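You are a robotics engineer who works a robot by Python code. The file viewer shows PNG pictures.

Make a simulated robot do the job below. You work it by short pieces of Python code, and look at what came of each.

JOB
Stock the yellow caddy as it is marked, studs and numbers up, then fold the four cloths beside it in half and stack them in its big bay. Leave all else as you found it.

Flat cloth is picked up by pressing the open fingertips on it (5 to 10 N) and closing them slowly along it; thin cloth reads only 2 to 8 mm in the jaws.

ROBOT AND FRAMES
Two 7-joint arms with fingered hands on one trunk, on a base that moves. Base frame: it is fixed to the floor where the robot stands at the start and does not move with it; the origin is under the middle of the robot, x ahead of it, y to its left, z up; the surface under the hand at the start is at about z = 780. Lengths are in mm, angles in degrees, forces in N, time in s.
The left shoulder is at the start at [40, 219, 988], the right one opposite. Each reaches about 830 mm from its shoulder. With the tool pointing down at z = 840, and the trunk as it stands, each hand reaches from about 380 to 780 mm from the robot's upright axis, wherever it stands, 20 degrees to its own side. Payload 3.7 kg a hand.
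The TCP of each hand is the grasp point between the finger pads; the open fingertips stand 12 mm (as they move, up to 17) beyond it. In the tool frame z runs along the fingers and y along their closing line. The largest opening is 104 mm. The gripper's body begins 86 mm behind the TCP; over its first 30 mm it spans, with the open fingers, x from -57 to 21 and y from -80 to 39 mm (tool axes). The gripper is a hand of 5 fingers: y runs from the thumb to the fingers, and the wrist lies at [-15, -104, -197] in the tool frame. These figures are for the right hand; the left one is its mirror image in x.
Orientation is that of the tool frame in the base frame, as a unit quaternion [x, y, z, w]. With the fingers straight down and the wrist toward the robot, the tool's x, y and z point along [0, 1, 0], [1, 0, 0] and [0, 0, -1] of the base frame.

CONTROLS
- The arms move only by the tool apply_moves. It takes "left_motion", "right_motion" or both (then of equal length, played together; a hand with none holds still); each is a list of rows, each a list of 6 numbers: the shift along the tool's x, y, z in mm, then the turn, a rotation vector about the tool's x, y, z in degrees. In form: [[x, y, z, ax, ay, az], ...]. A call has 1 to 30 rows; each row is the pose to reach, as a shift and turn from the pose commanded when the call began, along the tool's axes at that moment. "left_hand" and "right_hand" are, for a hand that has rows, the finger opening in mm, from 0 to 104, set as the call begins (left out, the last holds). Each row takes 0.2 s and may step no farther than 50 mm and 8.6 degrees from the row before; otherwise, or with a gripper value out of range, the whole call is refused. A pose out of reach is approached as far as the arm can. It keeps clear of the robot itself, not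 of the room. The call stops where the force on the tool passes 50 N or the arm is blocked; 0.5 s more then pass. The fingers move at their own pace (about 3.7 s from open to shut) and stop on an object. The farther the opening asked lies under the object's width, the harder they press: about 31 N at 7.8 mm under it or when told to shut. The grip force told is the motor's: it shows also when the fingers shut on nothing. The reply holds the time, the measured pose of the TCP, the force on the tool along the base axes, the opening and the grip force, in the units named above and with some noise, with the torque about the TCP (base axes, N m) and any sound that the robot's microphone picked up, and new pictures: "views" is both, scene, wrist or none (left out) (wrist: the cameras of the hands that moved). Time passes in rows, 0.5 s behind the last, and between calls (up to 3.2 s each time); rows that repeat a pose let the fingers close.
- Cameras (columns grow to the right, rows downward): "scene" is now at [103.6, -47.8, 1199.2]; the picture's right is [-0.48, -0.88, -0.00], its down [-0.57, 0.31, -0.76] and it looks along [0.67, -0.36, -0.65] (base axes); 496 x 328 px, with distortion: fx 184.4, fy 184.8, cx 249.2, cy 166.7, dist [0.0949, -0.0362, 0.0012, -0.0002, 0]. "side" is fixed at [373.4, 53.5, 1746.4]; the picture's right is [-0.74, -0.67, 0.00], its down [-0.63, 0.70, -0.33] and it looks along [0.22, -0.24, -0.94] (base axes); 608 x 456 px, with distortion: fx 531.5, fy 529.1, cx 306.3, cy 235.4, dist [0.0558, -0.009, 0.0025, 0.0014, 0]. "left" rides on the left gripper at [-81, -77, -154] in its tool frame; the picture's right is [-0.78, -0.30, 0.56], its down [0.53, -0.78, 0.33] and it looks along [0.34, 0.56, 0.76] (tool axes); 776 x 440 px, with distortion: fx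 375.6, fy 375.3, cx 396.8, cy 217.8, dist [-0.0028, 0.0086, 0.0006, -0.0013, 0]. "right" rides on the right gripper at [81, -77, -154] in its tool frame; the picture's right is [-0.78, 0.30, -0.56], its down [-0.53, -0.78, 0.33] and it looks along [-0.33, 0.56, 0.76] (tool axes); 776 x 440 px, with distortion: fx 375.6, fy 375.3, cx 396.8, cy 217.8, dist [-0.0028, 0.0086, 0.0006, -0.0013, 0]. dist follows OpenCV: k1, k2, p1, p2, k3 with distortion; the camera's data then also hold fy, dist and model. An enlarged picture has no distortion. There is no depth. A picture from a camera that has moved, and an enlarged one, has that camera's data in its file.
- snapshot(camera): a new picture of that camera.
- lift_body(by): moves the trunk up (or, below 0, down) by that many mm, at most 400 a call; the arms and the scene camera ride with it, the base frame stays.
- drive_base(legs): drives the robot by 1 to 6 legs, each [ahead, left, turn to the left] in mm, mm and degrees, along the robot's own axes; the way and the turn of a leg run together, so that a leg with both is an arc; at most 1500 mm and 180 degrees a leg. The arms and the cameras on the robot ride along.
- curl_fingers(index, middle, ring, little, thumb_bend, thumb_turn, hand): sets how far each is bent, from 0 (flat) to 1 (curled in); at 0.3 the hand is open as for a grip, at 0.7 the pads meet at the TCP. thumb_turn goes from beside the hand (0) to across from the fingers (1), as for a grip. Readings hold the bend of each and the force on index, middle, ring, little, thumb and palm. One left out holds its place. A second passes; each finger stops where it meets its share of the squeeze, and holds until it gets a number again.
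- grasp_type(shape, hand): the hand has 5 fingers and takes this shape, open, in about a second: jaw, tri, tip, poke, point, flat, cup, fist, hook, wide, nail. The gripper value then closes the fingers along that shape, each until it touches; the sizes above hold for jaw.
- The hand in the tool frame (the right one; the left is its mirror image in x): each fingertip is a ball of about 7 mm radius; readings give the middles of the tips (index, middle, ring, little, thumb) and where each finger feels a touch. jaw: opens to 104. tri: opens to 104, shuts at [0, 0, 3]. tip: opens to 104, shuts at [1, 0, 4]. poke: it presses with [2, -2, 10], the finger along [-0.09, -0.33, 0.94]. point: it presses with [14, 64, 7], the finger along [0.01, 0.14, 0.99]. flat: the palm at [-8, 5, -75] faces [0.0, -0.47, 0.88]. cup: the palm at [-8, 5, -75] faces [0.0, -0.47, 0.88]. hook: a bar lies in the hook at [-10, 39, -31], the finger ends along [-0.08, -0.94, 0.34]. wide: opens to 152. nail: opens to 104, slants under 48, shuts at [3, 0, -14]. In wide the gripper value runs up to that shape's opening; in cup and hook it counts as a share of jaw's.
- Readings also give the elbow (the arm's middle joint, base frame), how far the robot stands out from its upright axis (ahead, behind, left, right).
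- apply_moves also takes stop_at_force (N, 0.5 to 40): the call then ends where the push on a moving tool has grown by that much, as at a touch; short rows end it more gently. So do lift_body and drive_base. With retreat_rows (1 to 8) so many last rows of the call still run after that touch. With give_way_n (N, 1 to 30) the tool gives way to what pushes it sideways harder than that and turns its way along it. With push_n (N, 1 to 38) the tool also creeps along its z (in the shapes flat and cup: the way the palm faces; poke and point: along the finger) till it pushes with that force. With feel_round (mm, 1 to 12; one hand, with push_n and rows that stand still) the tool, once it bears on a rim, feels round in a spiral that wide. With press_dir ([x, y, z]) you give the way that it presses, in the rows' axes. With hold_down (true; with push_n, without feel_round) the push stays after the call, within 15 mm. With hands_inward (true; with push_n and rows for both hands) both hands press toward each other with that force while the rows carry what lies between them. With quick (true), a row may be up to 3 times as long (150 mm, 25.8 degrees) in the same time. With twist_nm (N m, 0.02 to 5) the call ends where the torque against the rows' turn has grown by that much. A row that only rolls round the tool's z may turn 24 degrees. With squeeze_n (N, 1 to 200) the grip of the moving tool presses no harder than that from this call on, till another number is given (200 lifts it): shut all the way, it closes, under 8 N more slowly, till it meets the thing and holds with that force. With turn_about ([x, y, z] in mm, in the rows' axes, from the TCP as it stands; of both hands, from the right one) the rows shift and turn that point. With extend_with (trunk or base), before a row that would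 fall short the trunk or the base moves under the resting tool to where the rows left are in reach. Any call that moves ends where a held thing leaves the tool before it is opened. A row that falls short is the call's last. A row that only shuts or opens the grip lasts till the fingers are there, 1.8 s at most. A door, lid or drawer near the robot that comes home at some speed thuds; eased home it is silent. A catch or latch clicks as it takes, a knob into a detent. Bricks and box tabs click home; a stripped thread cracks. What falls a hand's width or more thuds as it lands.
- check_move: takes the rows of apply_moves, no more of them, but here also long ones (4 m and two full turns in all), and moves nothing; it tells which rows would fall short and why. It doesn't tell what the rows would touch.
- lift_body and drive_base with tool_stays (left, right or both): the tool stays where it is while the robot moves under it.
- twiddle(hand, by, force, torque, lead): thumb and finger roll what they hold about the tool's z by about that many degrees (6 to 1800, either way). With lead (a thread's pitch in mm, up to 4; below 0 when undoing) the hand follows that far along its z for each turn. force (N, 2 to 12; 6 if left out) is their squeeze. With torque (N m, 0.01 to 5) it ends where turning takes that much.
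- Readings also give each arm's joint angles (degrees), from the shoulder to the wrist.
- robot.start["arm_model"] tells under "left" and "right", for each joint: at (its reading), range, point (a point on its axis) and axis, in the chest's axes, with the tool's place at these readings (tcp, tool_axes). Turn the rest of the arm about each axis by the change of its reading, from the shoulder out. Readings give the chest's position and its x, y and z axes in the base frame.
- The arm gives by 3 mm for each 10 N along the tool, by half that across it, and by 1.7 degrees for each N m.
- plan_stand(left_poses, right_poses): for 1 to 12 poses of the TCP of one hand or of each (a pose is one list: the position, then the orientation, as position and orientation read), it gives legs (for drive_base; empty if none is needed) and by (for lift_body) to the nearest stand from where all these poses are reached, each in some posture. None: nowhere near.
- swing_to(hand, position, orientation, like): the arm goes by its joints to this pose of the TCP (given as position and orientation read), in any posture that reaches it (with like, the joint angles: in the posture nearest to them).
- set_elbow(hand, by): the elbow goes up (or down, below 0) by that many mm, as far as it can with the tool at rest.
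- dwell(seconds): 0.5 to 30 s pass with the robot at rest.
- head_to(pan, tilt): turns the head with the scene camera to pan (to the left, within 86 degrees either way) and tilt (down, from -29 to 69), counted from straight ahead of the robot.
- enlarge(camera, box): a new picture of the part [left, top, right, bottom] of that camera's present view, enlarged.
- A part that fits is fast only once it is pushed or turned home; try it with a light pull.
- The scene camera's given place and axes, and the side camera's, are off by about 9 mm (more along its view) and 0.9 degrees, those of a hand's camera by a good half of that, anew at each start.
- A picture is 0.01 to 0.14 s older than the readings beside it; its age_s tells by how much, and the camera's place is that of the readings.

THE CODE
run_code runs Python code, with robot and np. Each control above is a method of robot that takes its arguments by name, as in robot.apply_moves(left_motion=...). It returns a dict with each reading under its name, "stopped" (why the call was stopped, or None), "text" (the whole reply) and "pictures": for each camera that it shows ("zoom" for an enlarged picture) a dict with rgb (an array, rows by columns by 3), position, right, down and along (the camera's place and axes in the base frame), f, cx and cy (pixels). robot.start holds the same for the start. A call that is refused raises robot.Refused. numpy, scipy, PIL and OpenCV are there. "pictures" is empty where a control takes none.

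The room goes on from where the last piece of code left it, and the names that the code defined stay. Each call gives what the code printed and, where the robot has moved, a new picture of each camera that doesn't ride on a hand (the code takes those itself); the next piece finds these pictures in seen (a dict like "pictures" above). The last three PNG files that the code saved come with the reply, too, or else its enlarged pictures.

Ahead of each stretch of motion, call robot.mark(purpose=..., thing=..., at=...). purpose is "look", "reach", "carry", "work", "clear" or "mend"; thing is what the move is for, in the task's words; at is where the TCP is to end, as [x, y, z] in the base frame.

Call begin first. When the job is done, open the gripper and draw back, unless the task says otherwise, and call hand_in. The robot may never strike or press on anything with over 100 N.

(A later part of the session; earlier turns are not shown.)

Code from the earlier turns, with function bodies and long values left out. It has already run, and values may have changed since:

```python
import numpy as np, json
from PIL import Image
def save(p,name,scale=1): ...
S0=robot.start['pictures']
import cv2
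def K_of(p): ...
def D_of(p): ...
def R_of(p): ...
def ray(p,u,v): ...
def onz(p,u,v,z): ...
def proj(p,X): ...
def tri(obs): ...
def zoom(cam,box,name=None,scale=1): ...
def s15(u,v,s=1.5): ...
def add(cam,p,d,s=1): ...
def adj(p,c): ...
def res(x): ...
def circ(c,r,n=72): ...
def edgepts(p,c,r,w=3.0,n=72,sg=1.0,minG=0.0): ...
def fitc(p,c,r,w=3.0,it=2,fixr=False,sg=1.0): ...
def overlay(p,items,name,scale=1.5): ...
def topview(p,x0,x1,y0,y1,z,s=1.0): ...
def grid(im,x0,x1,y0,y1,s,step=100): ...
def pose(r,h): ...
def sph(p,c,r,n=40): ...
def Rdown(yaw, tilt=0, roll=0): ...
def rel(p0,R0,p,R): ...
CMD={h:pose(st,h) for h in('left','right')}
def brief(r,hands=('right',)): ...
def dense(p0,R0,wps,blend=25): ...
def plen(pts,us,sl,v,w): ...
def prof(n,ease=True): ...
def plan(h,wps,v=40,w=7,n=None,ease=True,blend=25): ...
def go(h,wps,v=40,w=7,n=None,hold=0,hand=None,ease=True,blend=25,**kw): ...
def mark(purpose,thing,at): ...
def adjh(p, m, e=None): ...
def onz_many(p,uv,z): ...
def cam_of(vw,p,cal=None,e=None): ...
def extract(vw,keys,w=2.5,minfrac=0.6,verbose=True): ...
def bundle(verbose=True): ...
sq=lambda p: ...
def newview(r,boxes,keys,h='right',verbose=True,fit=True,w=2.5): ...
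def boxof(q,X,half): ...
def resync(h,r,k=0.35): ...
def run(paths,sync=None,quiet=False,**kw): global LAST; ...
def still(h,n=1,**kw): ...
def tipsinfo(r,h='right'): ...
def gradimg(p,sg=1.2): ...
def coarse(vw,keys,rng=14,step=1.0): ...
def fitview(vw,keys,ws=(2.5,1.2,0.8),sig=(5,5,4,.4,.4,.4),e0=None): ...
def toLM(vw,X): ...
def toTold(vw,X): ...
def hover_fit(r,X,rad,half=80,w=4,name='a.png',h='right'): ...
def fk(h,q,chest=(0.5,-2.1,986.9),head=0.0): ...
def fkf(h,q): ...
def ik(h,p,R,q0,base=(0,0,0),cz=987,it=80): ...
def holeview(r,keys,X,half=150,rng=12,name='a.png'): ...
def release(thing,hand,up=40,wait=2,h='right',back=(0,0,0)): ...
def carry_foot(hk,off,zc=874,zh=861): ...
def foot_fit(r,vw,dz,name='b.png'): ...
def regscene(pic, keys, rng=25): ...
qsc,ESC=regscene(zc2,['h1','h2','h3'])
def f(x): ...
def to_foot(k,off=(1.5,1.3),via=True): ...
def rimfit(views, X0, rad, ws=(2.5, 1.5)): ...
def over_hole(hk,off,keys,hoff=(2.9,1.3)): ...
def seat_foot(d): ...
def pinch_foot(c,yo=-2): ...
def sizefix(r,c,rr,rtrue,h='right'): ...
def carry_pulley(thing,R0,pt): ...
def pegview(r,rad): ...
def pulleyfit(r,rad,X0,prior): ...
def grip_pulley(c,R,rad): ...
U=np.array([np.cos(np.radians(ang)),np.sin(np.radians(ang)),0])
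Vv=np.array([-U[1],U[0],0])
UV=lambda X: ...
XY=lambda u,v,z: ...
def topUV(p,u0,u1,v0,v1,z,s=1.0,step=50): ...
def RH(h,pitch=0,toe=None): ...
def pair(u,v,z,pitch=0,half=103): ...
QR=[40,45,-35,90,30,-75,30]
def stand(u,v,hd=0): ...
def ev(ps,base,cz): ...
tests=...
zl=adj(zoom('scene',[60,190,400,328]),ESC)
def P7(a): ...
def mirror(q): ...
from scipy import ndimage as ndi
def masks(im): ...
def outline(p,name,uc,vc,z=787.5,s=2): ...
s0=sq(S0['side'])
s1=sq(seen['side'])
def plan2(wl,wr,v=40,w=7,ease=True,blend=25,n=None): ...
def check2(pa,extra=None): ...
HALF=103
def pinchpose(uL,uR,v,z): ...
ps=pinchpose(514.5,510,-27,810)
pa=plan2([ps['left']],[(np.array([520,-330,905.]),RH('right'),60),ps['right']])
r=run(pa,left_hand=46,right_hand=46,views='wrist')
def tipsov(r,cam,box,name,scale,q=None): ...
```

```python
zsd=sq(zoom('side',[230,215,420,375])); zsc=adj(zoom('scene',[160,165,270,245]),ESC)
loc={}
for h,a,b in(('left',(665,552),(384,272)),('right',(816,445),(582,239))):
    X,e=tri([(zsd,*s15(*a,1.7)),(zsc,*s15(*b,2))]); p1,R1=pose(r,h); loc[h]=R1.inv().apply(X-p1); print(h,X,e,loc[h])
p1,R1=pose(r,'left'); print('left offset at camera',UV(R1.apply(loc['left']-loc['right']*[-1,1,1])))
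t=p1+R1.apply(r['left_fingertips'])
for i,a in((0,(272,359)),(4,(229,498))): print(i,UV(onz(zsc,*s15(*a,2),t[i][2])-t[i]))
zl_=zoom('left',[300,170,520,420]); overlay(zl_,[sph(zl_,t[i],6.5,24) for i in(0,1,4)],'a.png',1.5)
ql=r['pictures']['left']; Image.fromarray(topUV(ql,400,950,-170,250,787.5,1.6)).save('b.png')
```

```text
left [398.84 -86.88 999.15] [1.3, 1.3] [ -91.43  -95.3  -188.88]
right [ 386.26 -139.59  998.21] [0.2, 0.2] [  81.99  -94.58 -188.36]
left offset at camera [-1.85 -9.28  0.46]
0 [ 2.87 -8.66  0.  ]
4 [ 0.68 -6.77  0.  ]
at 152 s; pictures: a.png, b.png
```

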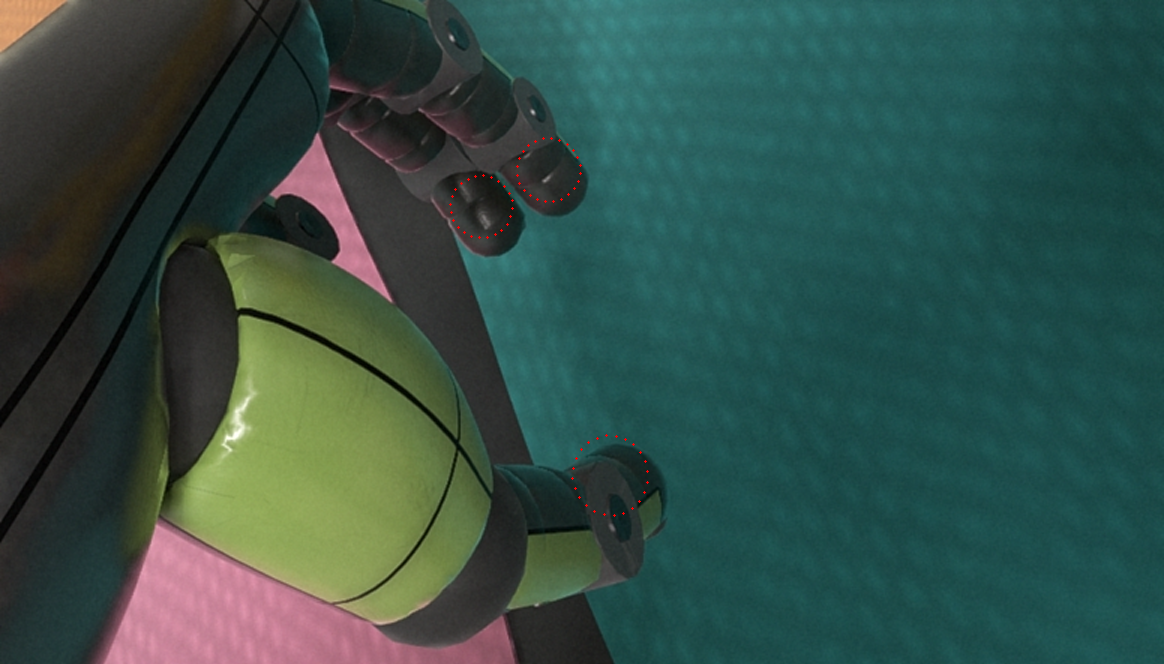

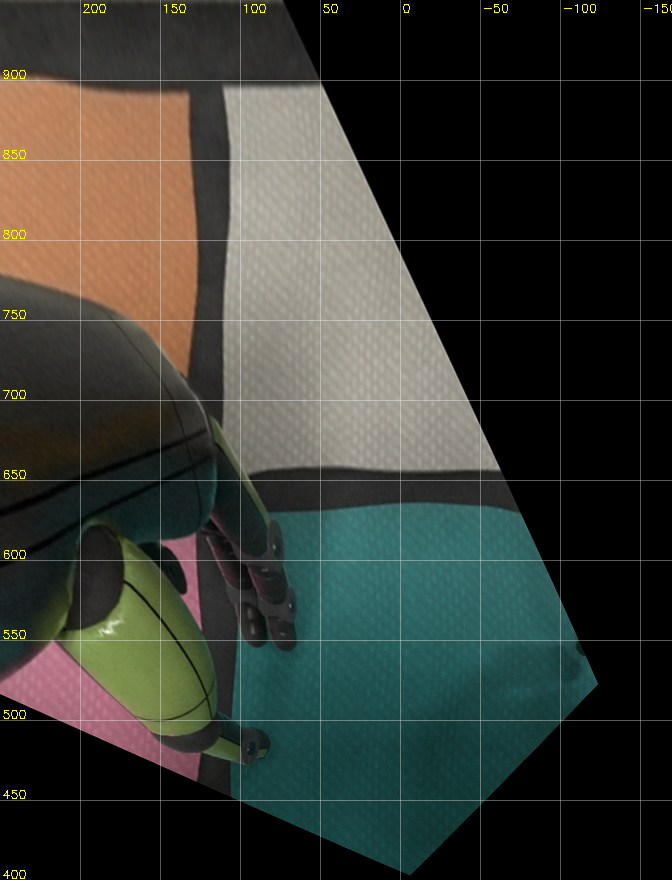

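```python
LOFF=-1*U+6*Vv
pl=(XY(514.5,-27+HALF,CMD['left'][0][2])+LOFF,RH('left')); pr=(np.r_[ps['right'][0][:2],CMD['right'][0][2]],RH('right'))
mark('work','teal cloth',[*pr[0][:2],795])
r=run({'left':[pl]*8,'right':[pr]*8},push_n=7,views='wrist'); tipsinfo(r,'left'); tipsinfo(r); print(r['left_touch'],r['right_touch'])
Image.fromarray(np.vstack([r['pictures'][h]['rgb'] for h in('left','right')])).save('a.png')
```

```text
t=154.3 stop=None
 left p=[519.6, -26.2, 793.1] F=[0.5, 0.4, 7.7] M=[0.04, 0.18, -0.04] w=46.5 gf=0.0 ff=[0.1, 0.1, 0.0, 0.0, 0.0, 0.1]
 right p=[473.7, -231.2, 795.0] F=[-0.7, 1.2, 8.4] M=[-0.08, 0.02, 0.0] w=45.9 gf=0.1 ff=[0.0, 0.1, 0.1, 0.0, 0.0, 0.0]
 left joints allow a turn about the tool's z of: [40.0, -110.0] | right joints allow a turn about the tool's z of: [40.0, -220.0]
  tips [[-8.4, 29.1, 4.7], [8.8, 29.9, 2.8], [0.0, -31.1, 3.5]]
  tips [[9.6, 30.0, 4.0], [-8.3, 29.9, 4.5], [0.5, -33.0, 3.2]]
Traceback (most recent call last):
  File "code67", line 5, in <module>
    r=run({'left':[pl]*8,'right':[pr]*8},push_n=7,views='wrist'); tipsinfo(r,'left'); tipsinfo(r); print(r['left_touch'],r['right_touch'])
                                                                                                         ~^^^^^^^^^^^^^^
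KeyError: 'left_touch'
at 154 s; pictures: scene, side
```

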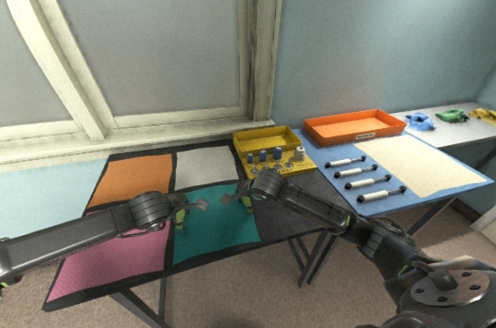

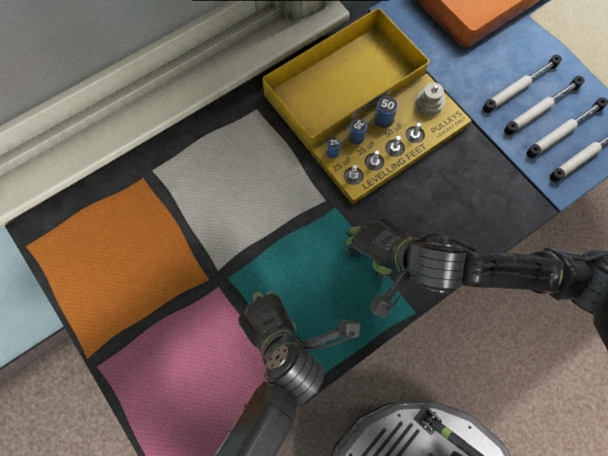

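```python
r=run({h:[CMD[h]]*11 for h in('left','right')},push_n=7,left_hand=0,right_hand=0,squeeze_n=18,views='wrist'); tipsinfo(r,'left'); tipsinfo(r)
def wrists(r,name='a.png'): Image.fromarray(np.vstack([r['pictures'][h]['rgb'] for h in('left','right')])).save(name)
wrists(r); zoom('side',[220,200,430,380],'b.png',1.6);
Image.fromarray(np.vstack([zoom('left',[330,220,530,380])['rgb'],zoom('right',[280,220,480,380])['rgb']])).save('c.png')
```

```text
t=156.3 stop=stopped in row 1 (left hand): the held thing left the tool; the commanded pose is now the measured one
 left p=[520.4, -26.7, 793.8] F=[0.3, 1.2, 6.5] M=[-0.01, 0.16, -0.04] w=14.2 gf=0.0 ff=[0.0, 0.0, 0.0, 0.0, 0.0, 0.0]
 right p=[473.7, -230.7, 795.8] F=[0.5, 0.4, 0.7] M=[-0.03, 0.03, -0.01] w=18.2 gf=3.1 ff=[0.0, 0.0, 0.0, 0.0, 0.0, 0.0]
 left joints allow a turn about the tool's z of: [40.0, -110.0] | right joints allow a turn about the tool's z of: [40.0, -220.0] | stopped in row 1 (left hand): the held thing left the tool; the commanded pose is now the measured one
  tips [[-9.3, 17.3, 4.0], [9.2, 14.2, 4.1], [0.6, -12.9, 3.6]]
  tips [[7.3, -1.4, 2.6], [-9.0, 25.8, 3.7], [-0.7, -19.0, 2.9]]
at 157 s; pictures: scene, side, a.png, b.png, c.png
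```

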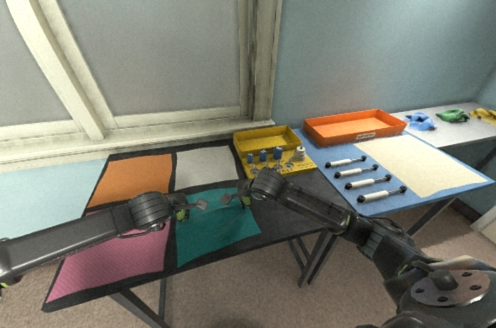

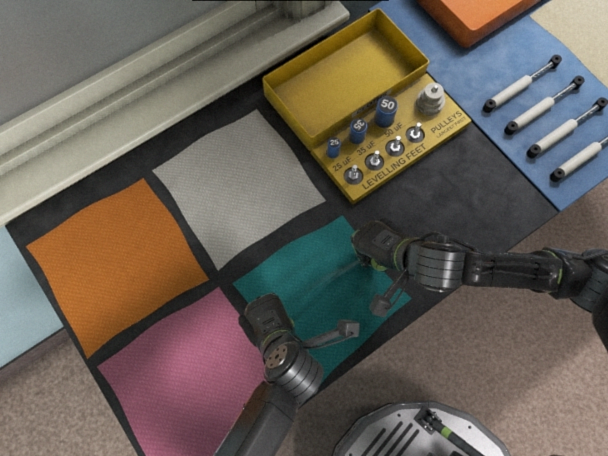

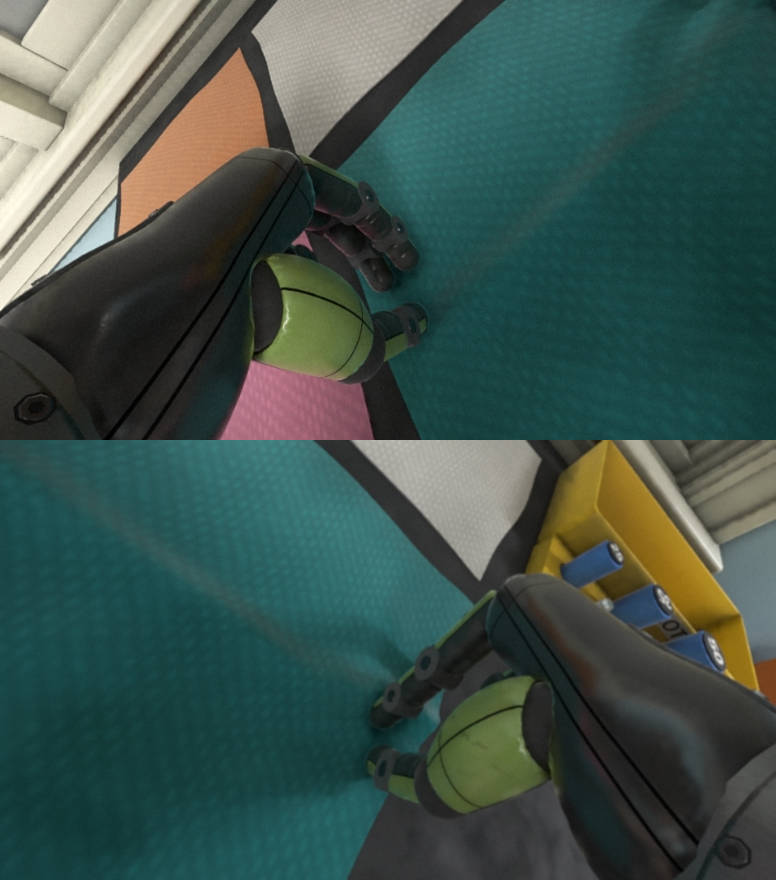

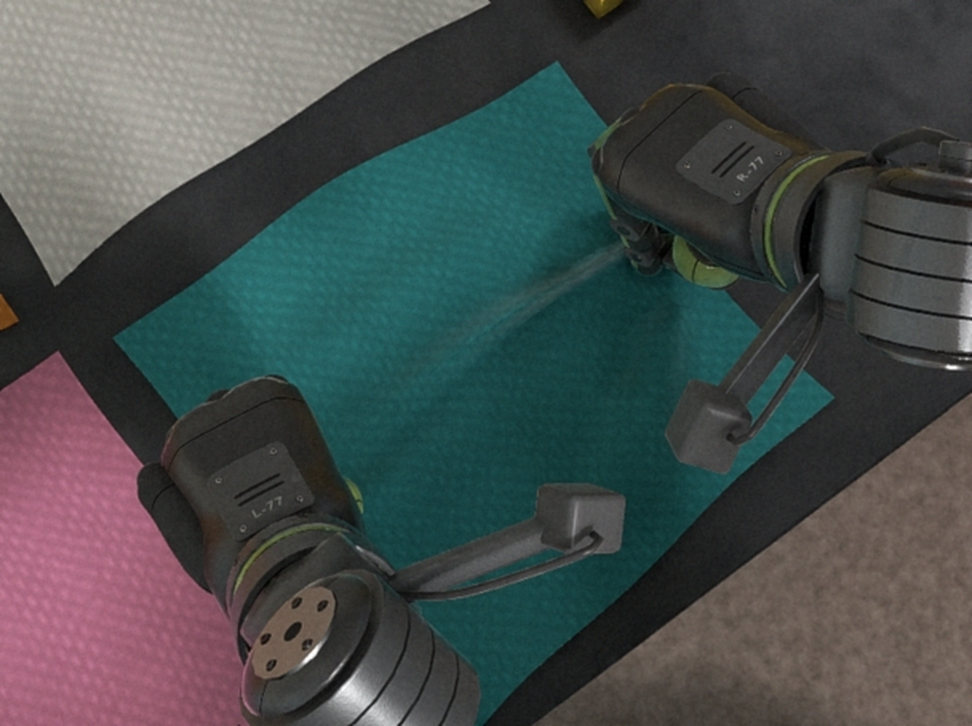

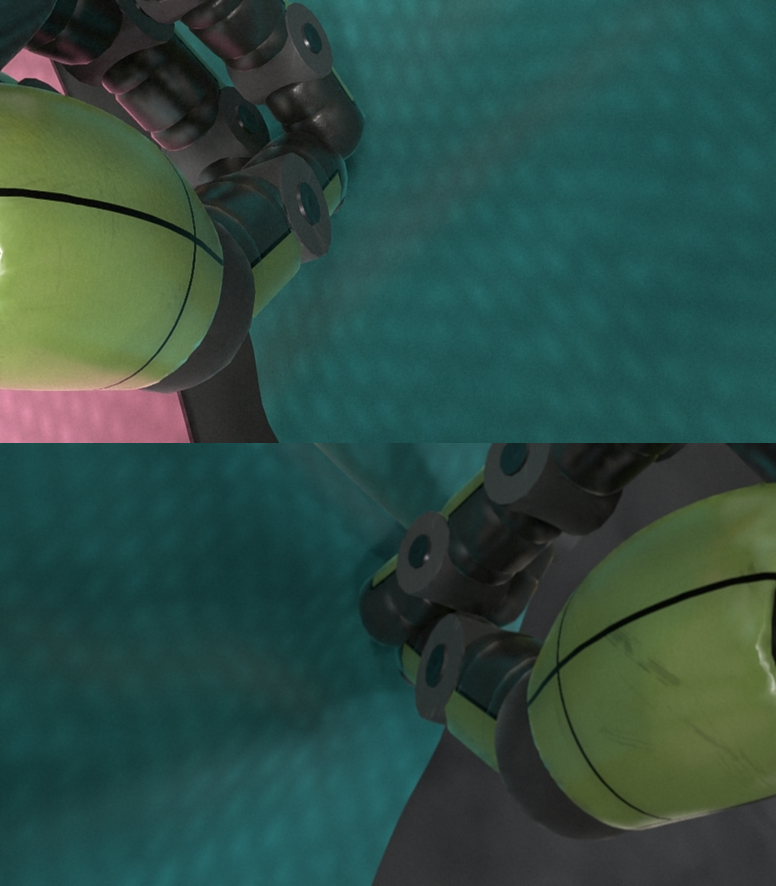

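```python
r2=robot.snapshot(camera='left'); print(r2['text']); r3=robot.snapshot(camera='right')
Image.fromarray(np.vstack([r2['pictures']['left']['rgb'],r3['pictures']['right']['rgb']])).save('a.png')
zsc=adj(zoom('scene',[160,165,275,270],'b.png',2),ESC)
s1=sq(zoom('side',[200,190,440,410])); Image.fromarray(topUV(s1,350,680,-190,140,787.5,2.6)).save('c.png')
```

```text
taken
at 157 s; pictures: a.png, b.png, c.png
```

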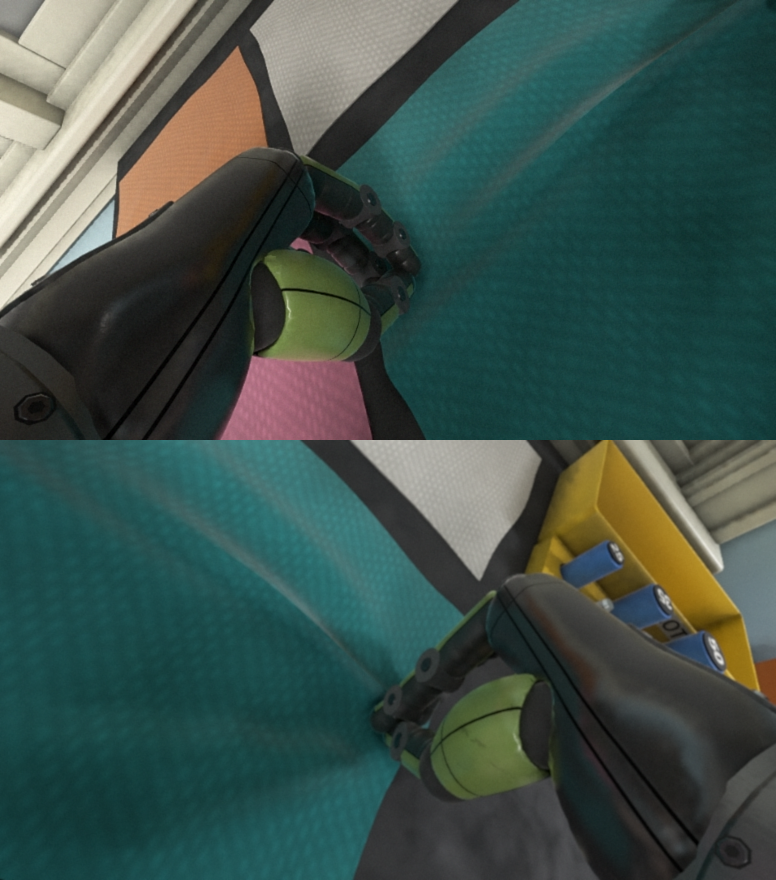

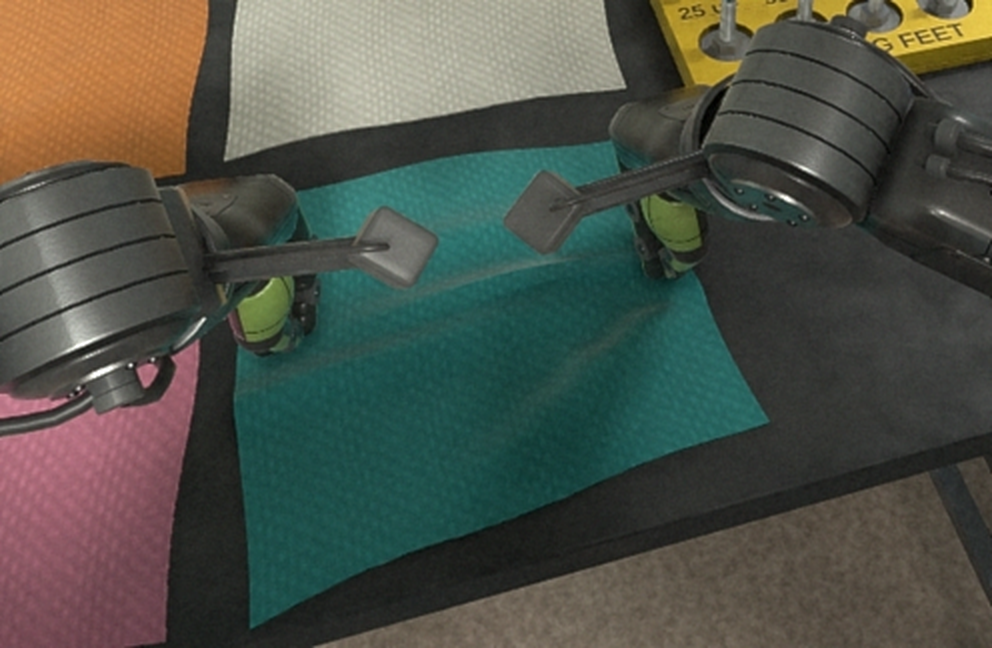

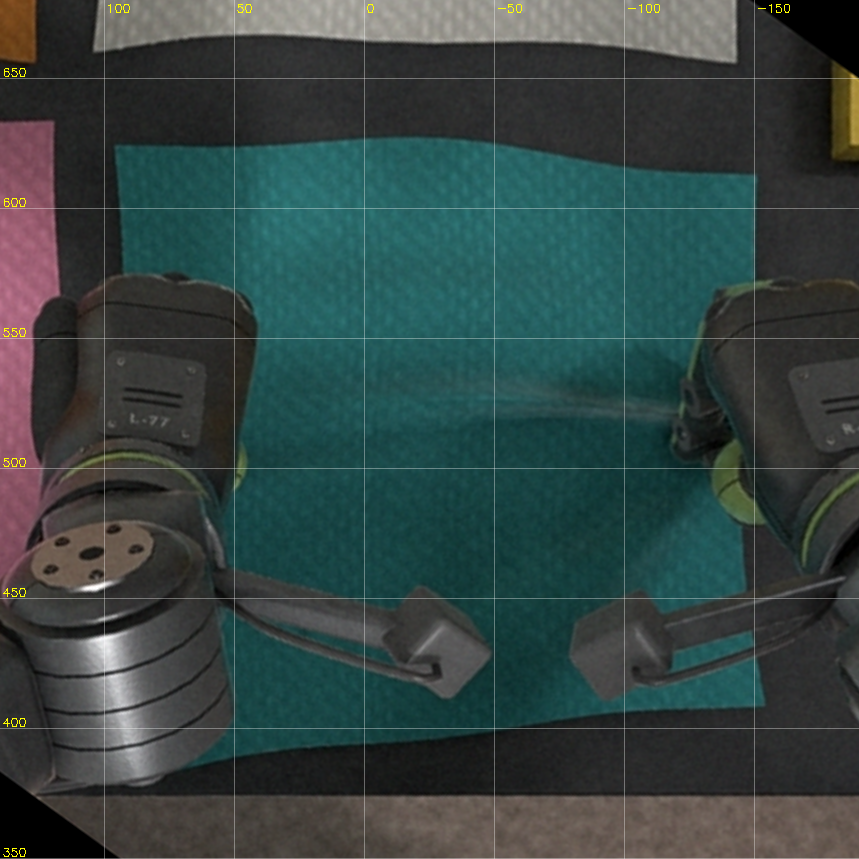

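```python
r=robot.dwell(seconds=0.5); LAST=r; brief(r,('left','right')); tipsinfo(r,'left'); tipsinfo(r); print(r.get('left_touch'),r.get('right_touch'),r['left_bend'],r['right_bend'])
zoom('right',[300,210,460,350],'a.png',1.5); zoom('scene',[228,188,262,214],'b.png',2); zoom('side',[340,240,400,290],'c.png',1.5);
```

```text
t=158.0 stop=None
 left p=[521.0, -26.1, 794.5] F=[1.9, 0.8, 5.8] M=[-0.05, 0.01, 0.02] w=0.0 gf=0.0 ff=[0.1, 0.1, 0.0, 0.1, 0.0, 0.0]
 right p=[474.0, -231.1, 796.0] F=[0.3, 0.7, 0.6] M=[-0.03, -0.02, -0.01] w=5.0 gf=17.6 ff=[0.0, 0.1, 0.1, 0.0, 0.0, 0.0]
  tips [[-9.3, 9.3, 4.4], [8.9, -0.4, 4.0], [-2.5, 0.4, 2.6]]
  tips [[6.8, -3.0, 1.8], [-9.5, 9.8, 1.1], [-3.1, -5.0, 0.0]]
None None [0.66, 0.71, 0.95, 0.96, 0.32, 1.0] [0.71, 0.7, 1.0, 1.0, 0.68, 1.0]
at 158 s; pictures: scene, side, a.png, b.png, c.png
```

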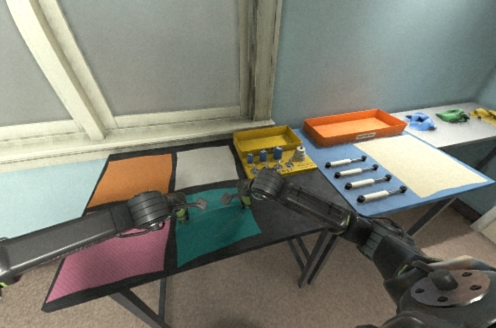

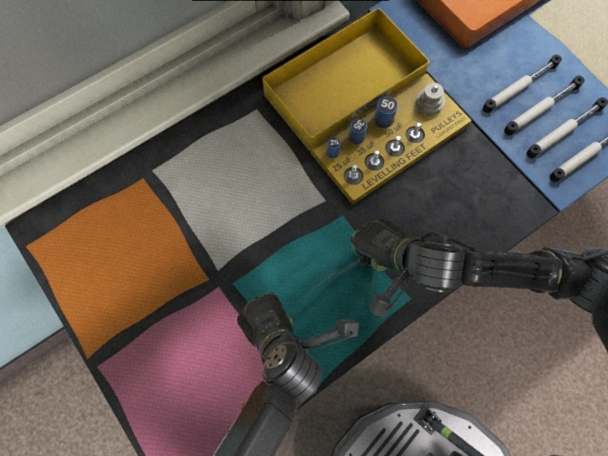

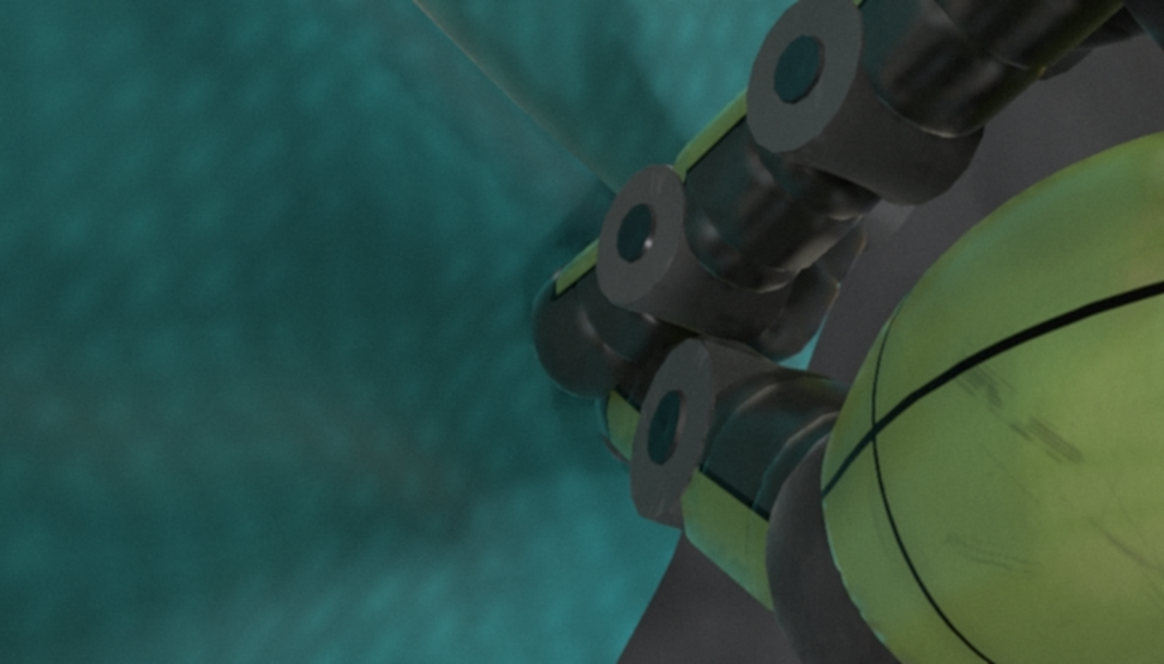

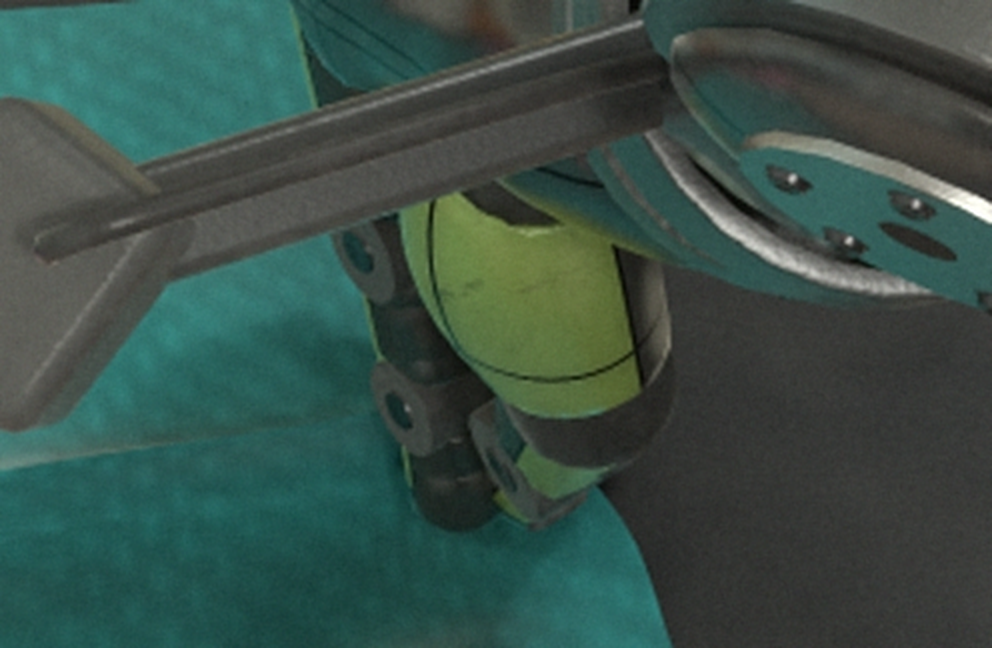

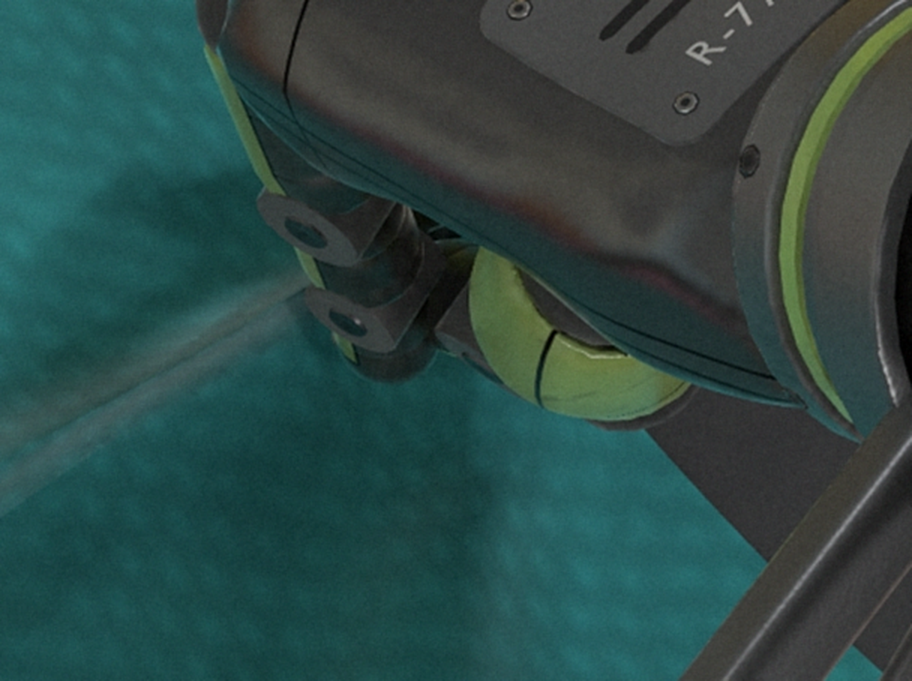

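```python
for h in('left','right'): CMD[h]=pose(r,h)
mark('mend','teal cloth',[*(XY(502,76,0)+LOFF)[:2],795])
pl=CMD['left'][0]; pr=CMD['right'][0]
pa=plan2([(pl+[0,0,22],RH('left'),8),(XY(502,76,822)+LOFF,RH('left'))],[(pr+[0,0,20],RH('right'))],v=10,n=7)
for h in pa: pa[h]+=[pa[h][-1]]*4
r=run(pa,left_hand=70,views='wrist'); tipsinfo(r,'left'); tipsinfo(r); wrists(r)
zoom('scene',[160,165,275,270],'b.png',2);
s1=sq(zoom('side',[200,190,440,410])); Image.fromarray(topUV(s1,350,680,-190,140,787.5,2.6)).save('c.png')
```

```text
t=161.2 stop=None
 left p=[506.3, -22.8, 819.3] F=[-0.1, -0.1, 0.2] M=[0.01, 0.0, 0.02] w=69.0 gf=0.0 ff=[0.0, 0.1, 0.1, 0.0, 0.1, 0.1]
 right p=[474.2, -231.3, 815.7] F=[0.2, 0.6, 0.0] M=[-0.05, 0.03, -0.03] w=5.0 gf=18.3 ff=[0.0, 0.0, 0.1, 0.0, 0.0, 0.0]
 left joints allow a turn about the tool's z of: [40.0, -130.0] | right joints allow a turn about the tool's z of: [40.0, -220.0]
  tips [[-7.5, 41.7, 4.6], [9.2, 42.1, 4.6], [0.3, -43.3, 3.3]]
  tips [[6.8, -3.0, 1.8], [-9.5, 9.8, 1.1], [-3.1, -4.2, -0.5]]
at 161 s; pictures: scene, side, a.png, b.png, c.png
```

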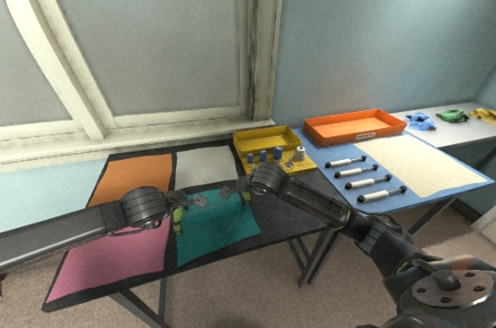

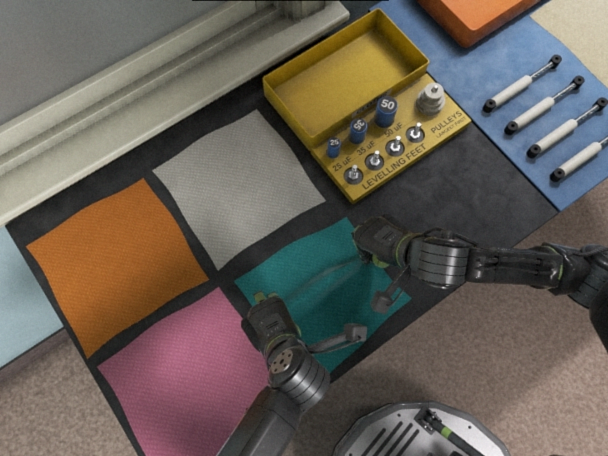

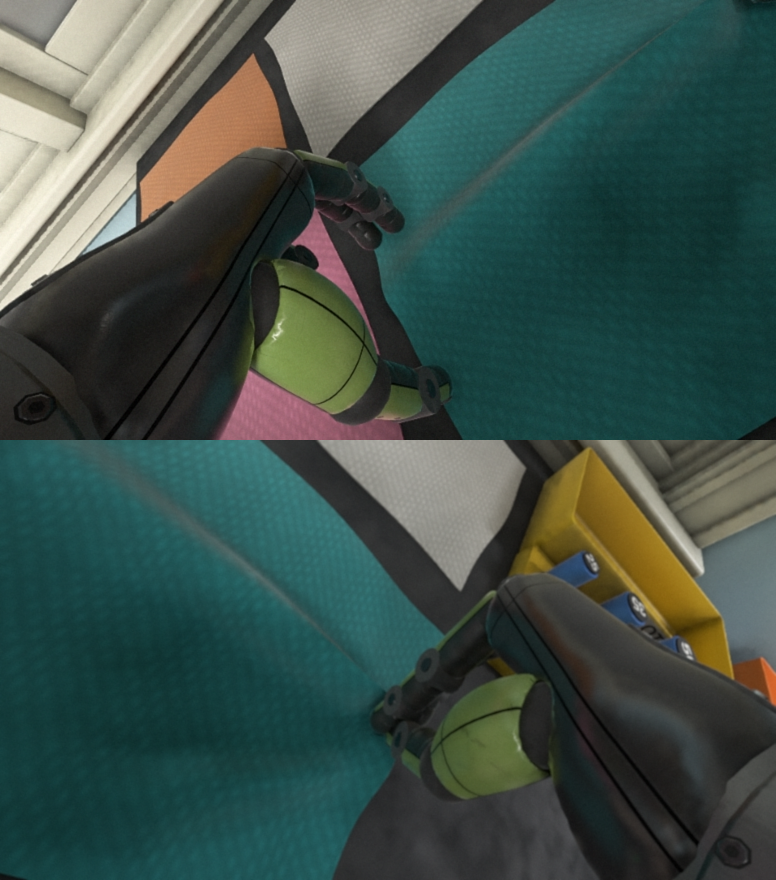

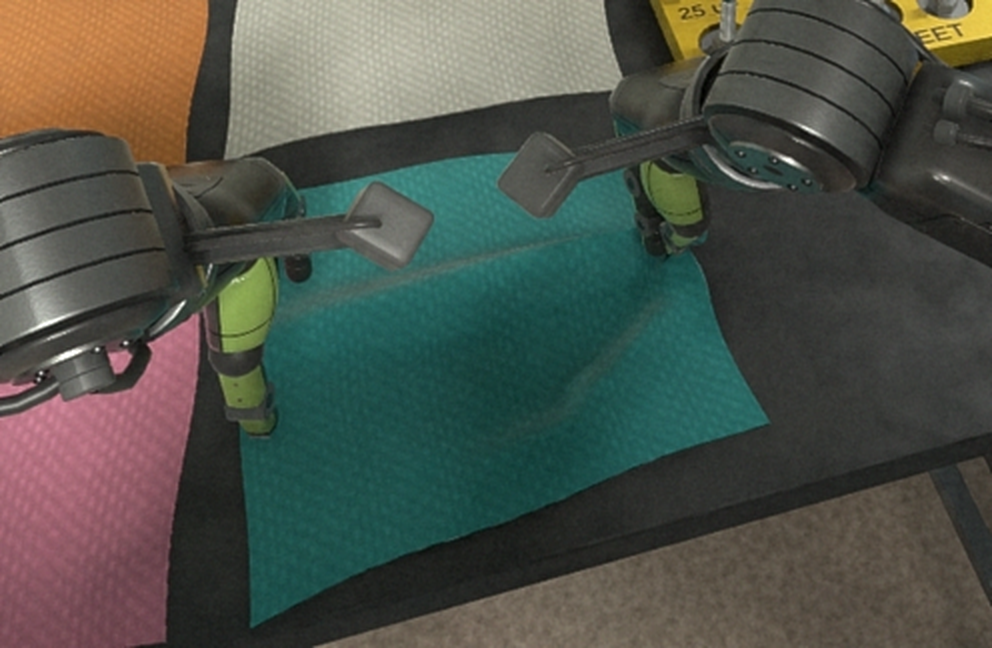

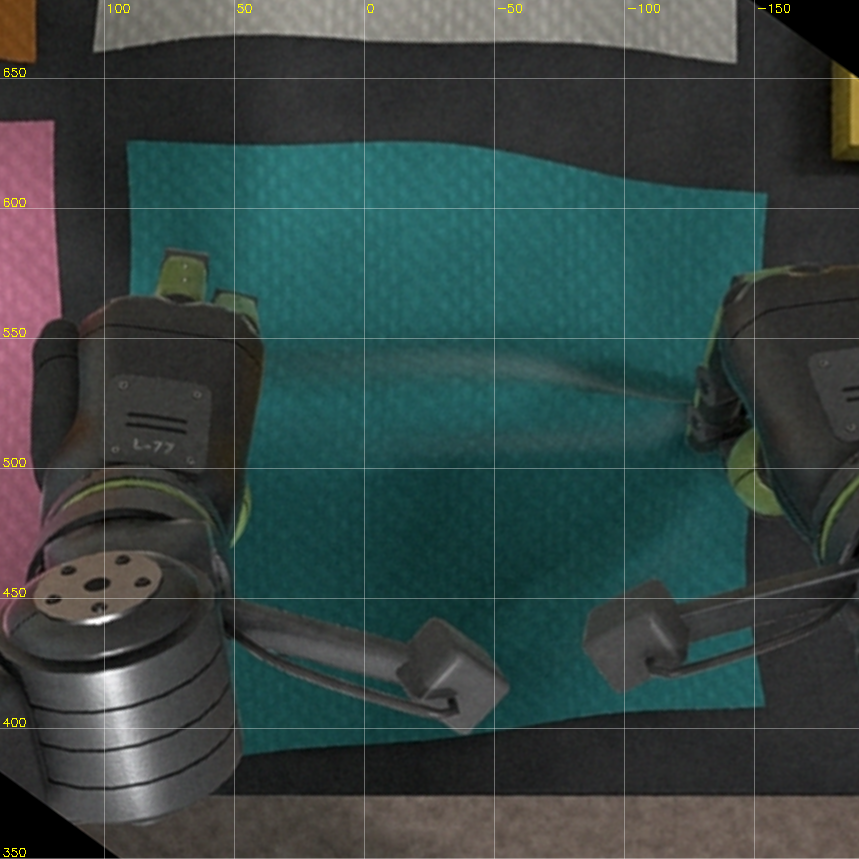

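```python
def cop(r,h):
    F=np.array(r[h+'_ft_force']); M=np.array(r[h+'_moment']); Mu,Mv=M@U,M@Vv; Fu,Fv=F@U,F@Vv
    print(h,'F(u,v,z)',np.round([Fu,Fv,F[2]],1),'centre of pressure u,v',np.round([-(Mv-0.14*Fu)/F[2]*1000,(Mu+0.14*Fv)/F[2]*1000],0),'raw',np.round([-Mv/F[2]*1000,Mu/F[2]*1000],0))
pl=(XY(503,74,CMD['left'][0][2]-8)+LOFF,RH('left',-1.0))
r=run({'left':[pl]*9},push_n=6,views='wrist'); tipsinfo(r,'left'); cop(r,'left'); print(r['left_bend'])
save(r['pictures']['left'],'a.png',1.4)
```

```text
t=163.3 stop=None
 left p=[507.5, -26.1, 794.1] F=[0.3, 0.9, 4.8] M=[-0.05, -0.11, 0.01] w=69.0 gf=0.0 ff=[0.0, 0.1, 0.0, 0.1, 0.0, 0.0]
 left joints allow a turn about the tool's z of: [40.0, -110.0]
  tips [[-7.5, 41.7, 4.6], [9.4, 41.5, 2.5], [0.3, -43.3, 3.3]]
left F(u,v,z) [0.1 0.9 4.8] centre of pressure u,v [28. 22.] raw [25. -5.]
[0.43, 0.44, 0.95, 0.96, 0.44, 0.99]
at 163 s; pictures: scene, side, a.png
```

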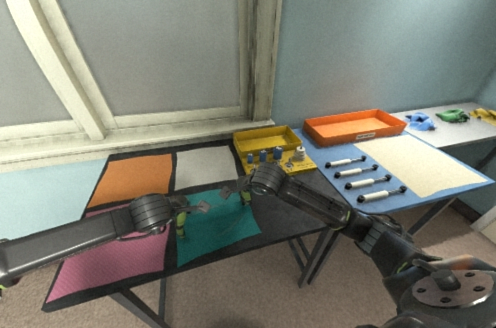

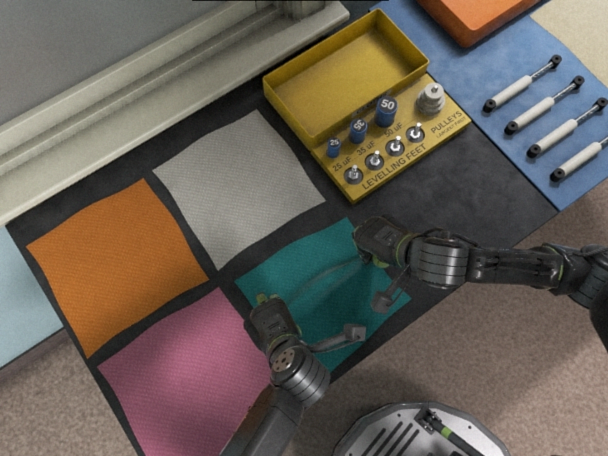

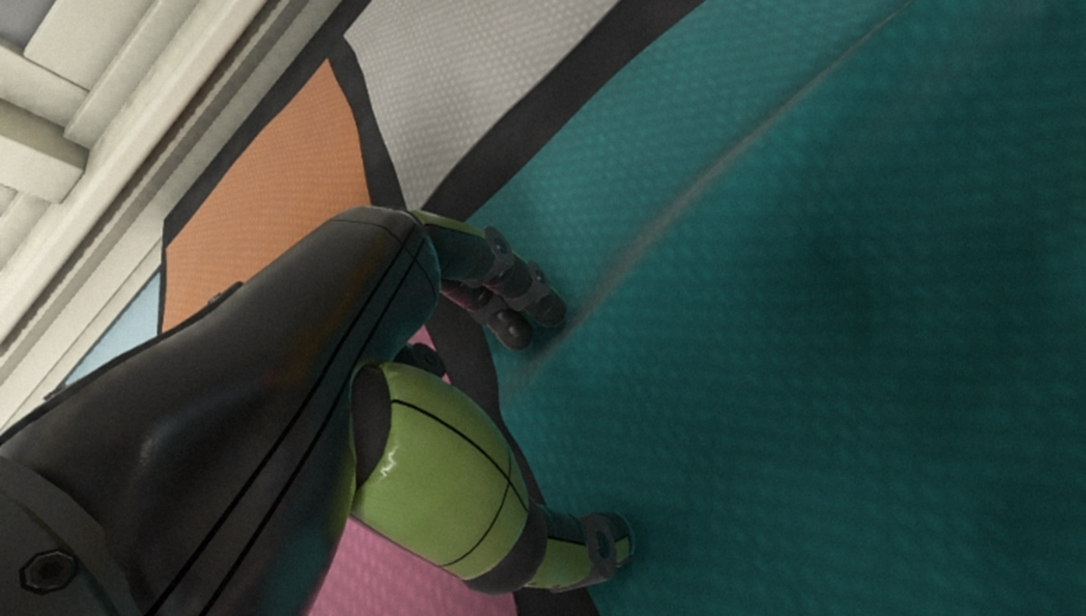

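```python
pl=(CMD['left'][0],RH('left',-0.45))
r=run({'left':[pl]*17},push_n=7,left_hand=0,squeeze_n=18,views='wrist'); tipsinfo(r,'left'); cop(r,'left'); print(r['left_bend'],r['right_grip_width'],r['right_grip_force'])
save(r['pictures']['left'],'a.png',1.4); zoom('left',[310,200,500,370],'b.png',1.4)
s1=sq(zoom('side',[200,190,440,410])); Image.fromarray(topUV(s1,350,680,-190,140,787.5,2.6)).save('c.png')
```

```text
t=167.2 stop=None
 left p=[506.3, -26.1, 794.1] F=[-0.9, 0.7, 6.8] M=[0.01, 0.01, -0.01] w=17.8 gf=15.1 ff=[0.1, 0.0, 0.1, 0.0, 0.1, 0.1]
 left joints allow a turn about the tool's z of: [40.0, -110.0]
  tips [[-9.1, -0.6, 3.5], [9.0, 40.8, 3.7], [-0.1, -16.2, 4.3]]
left F(u,v,z) [-1.   0.5  6.8] centre of pressure u,v [-23.  11.] raw [-2.  1.]
[0.71, 0.44, 0.95, 0.96, 0.66, 1.0] 5.0 17.6
at 168 s; pictures: scene, side, a.png, b.png, c.png
```

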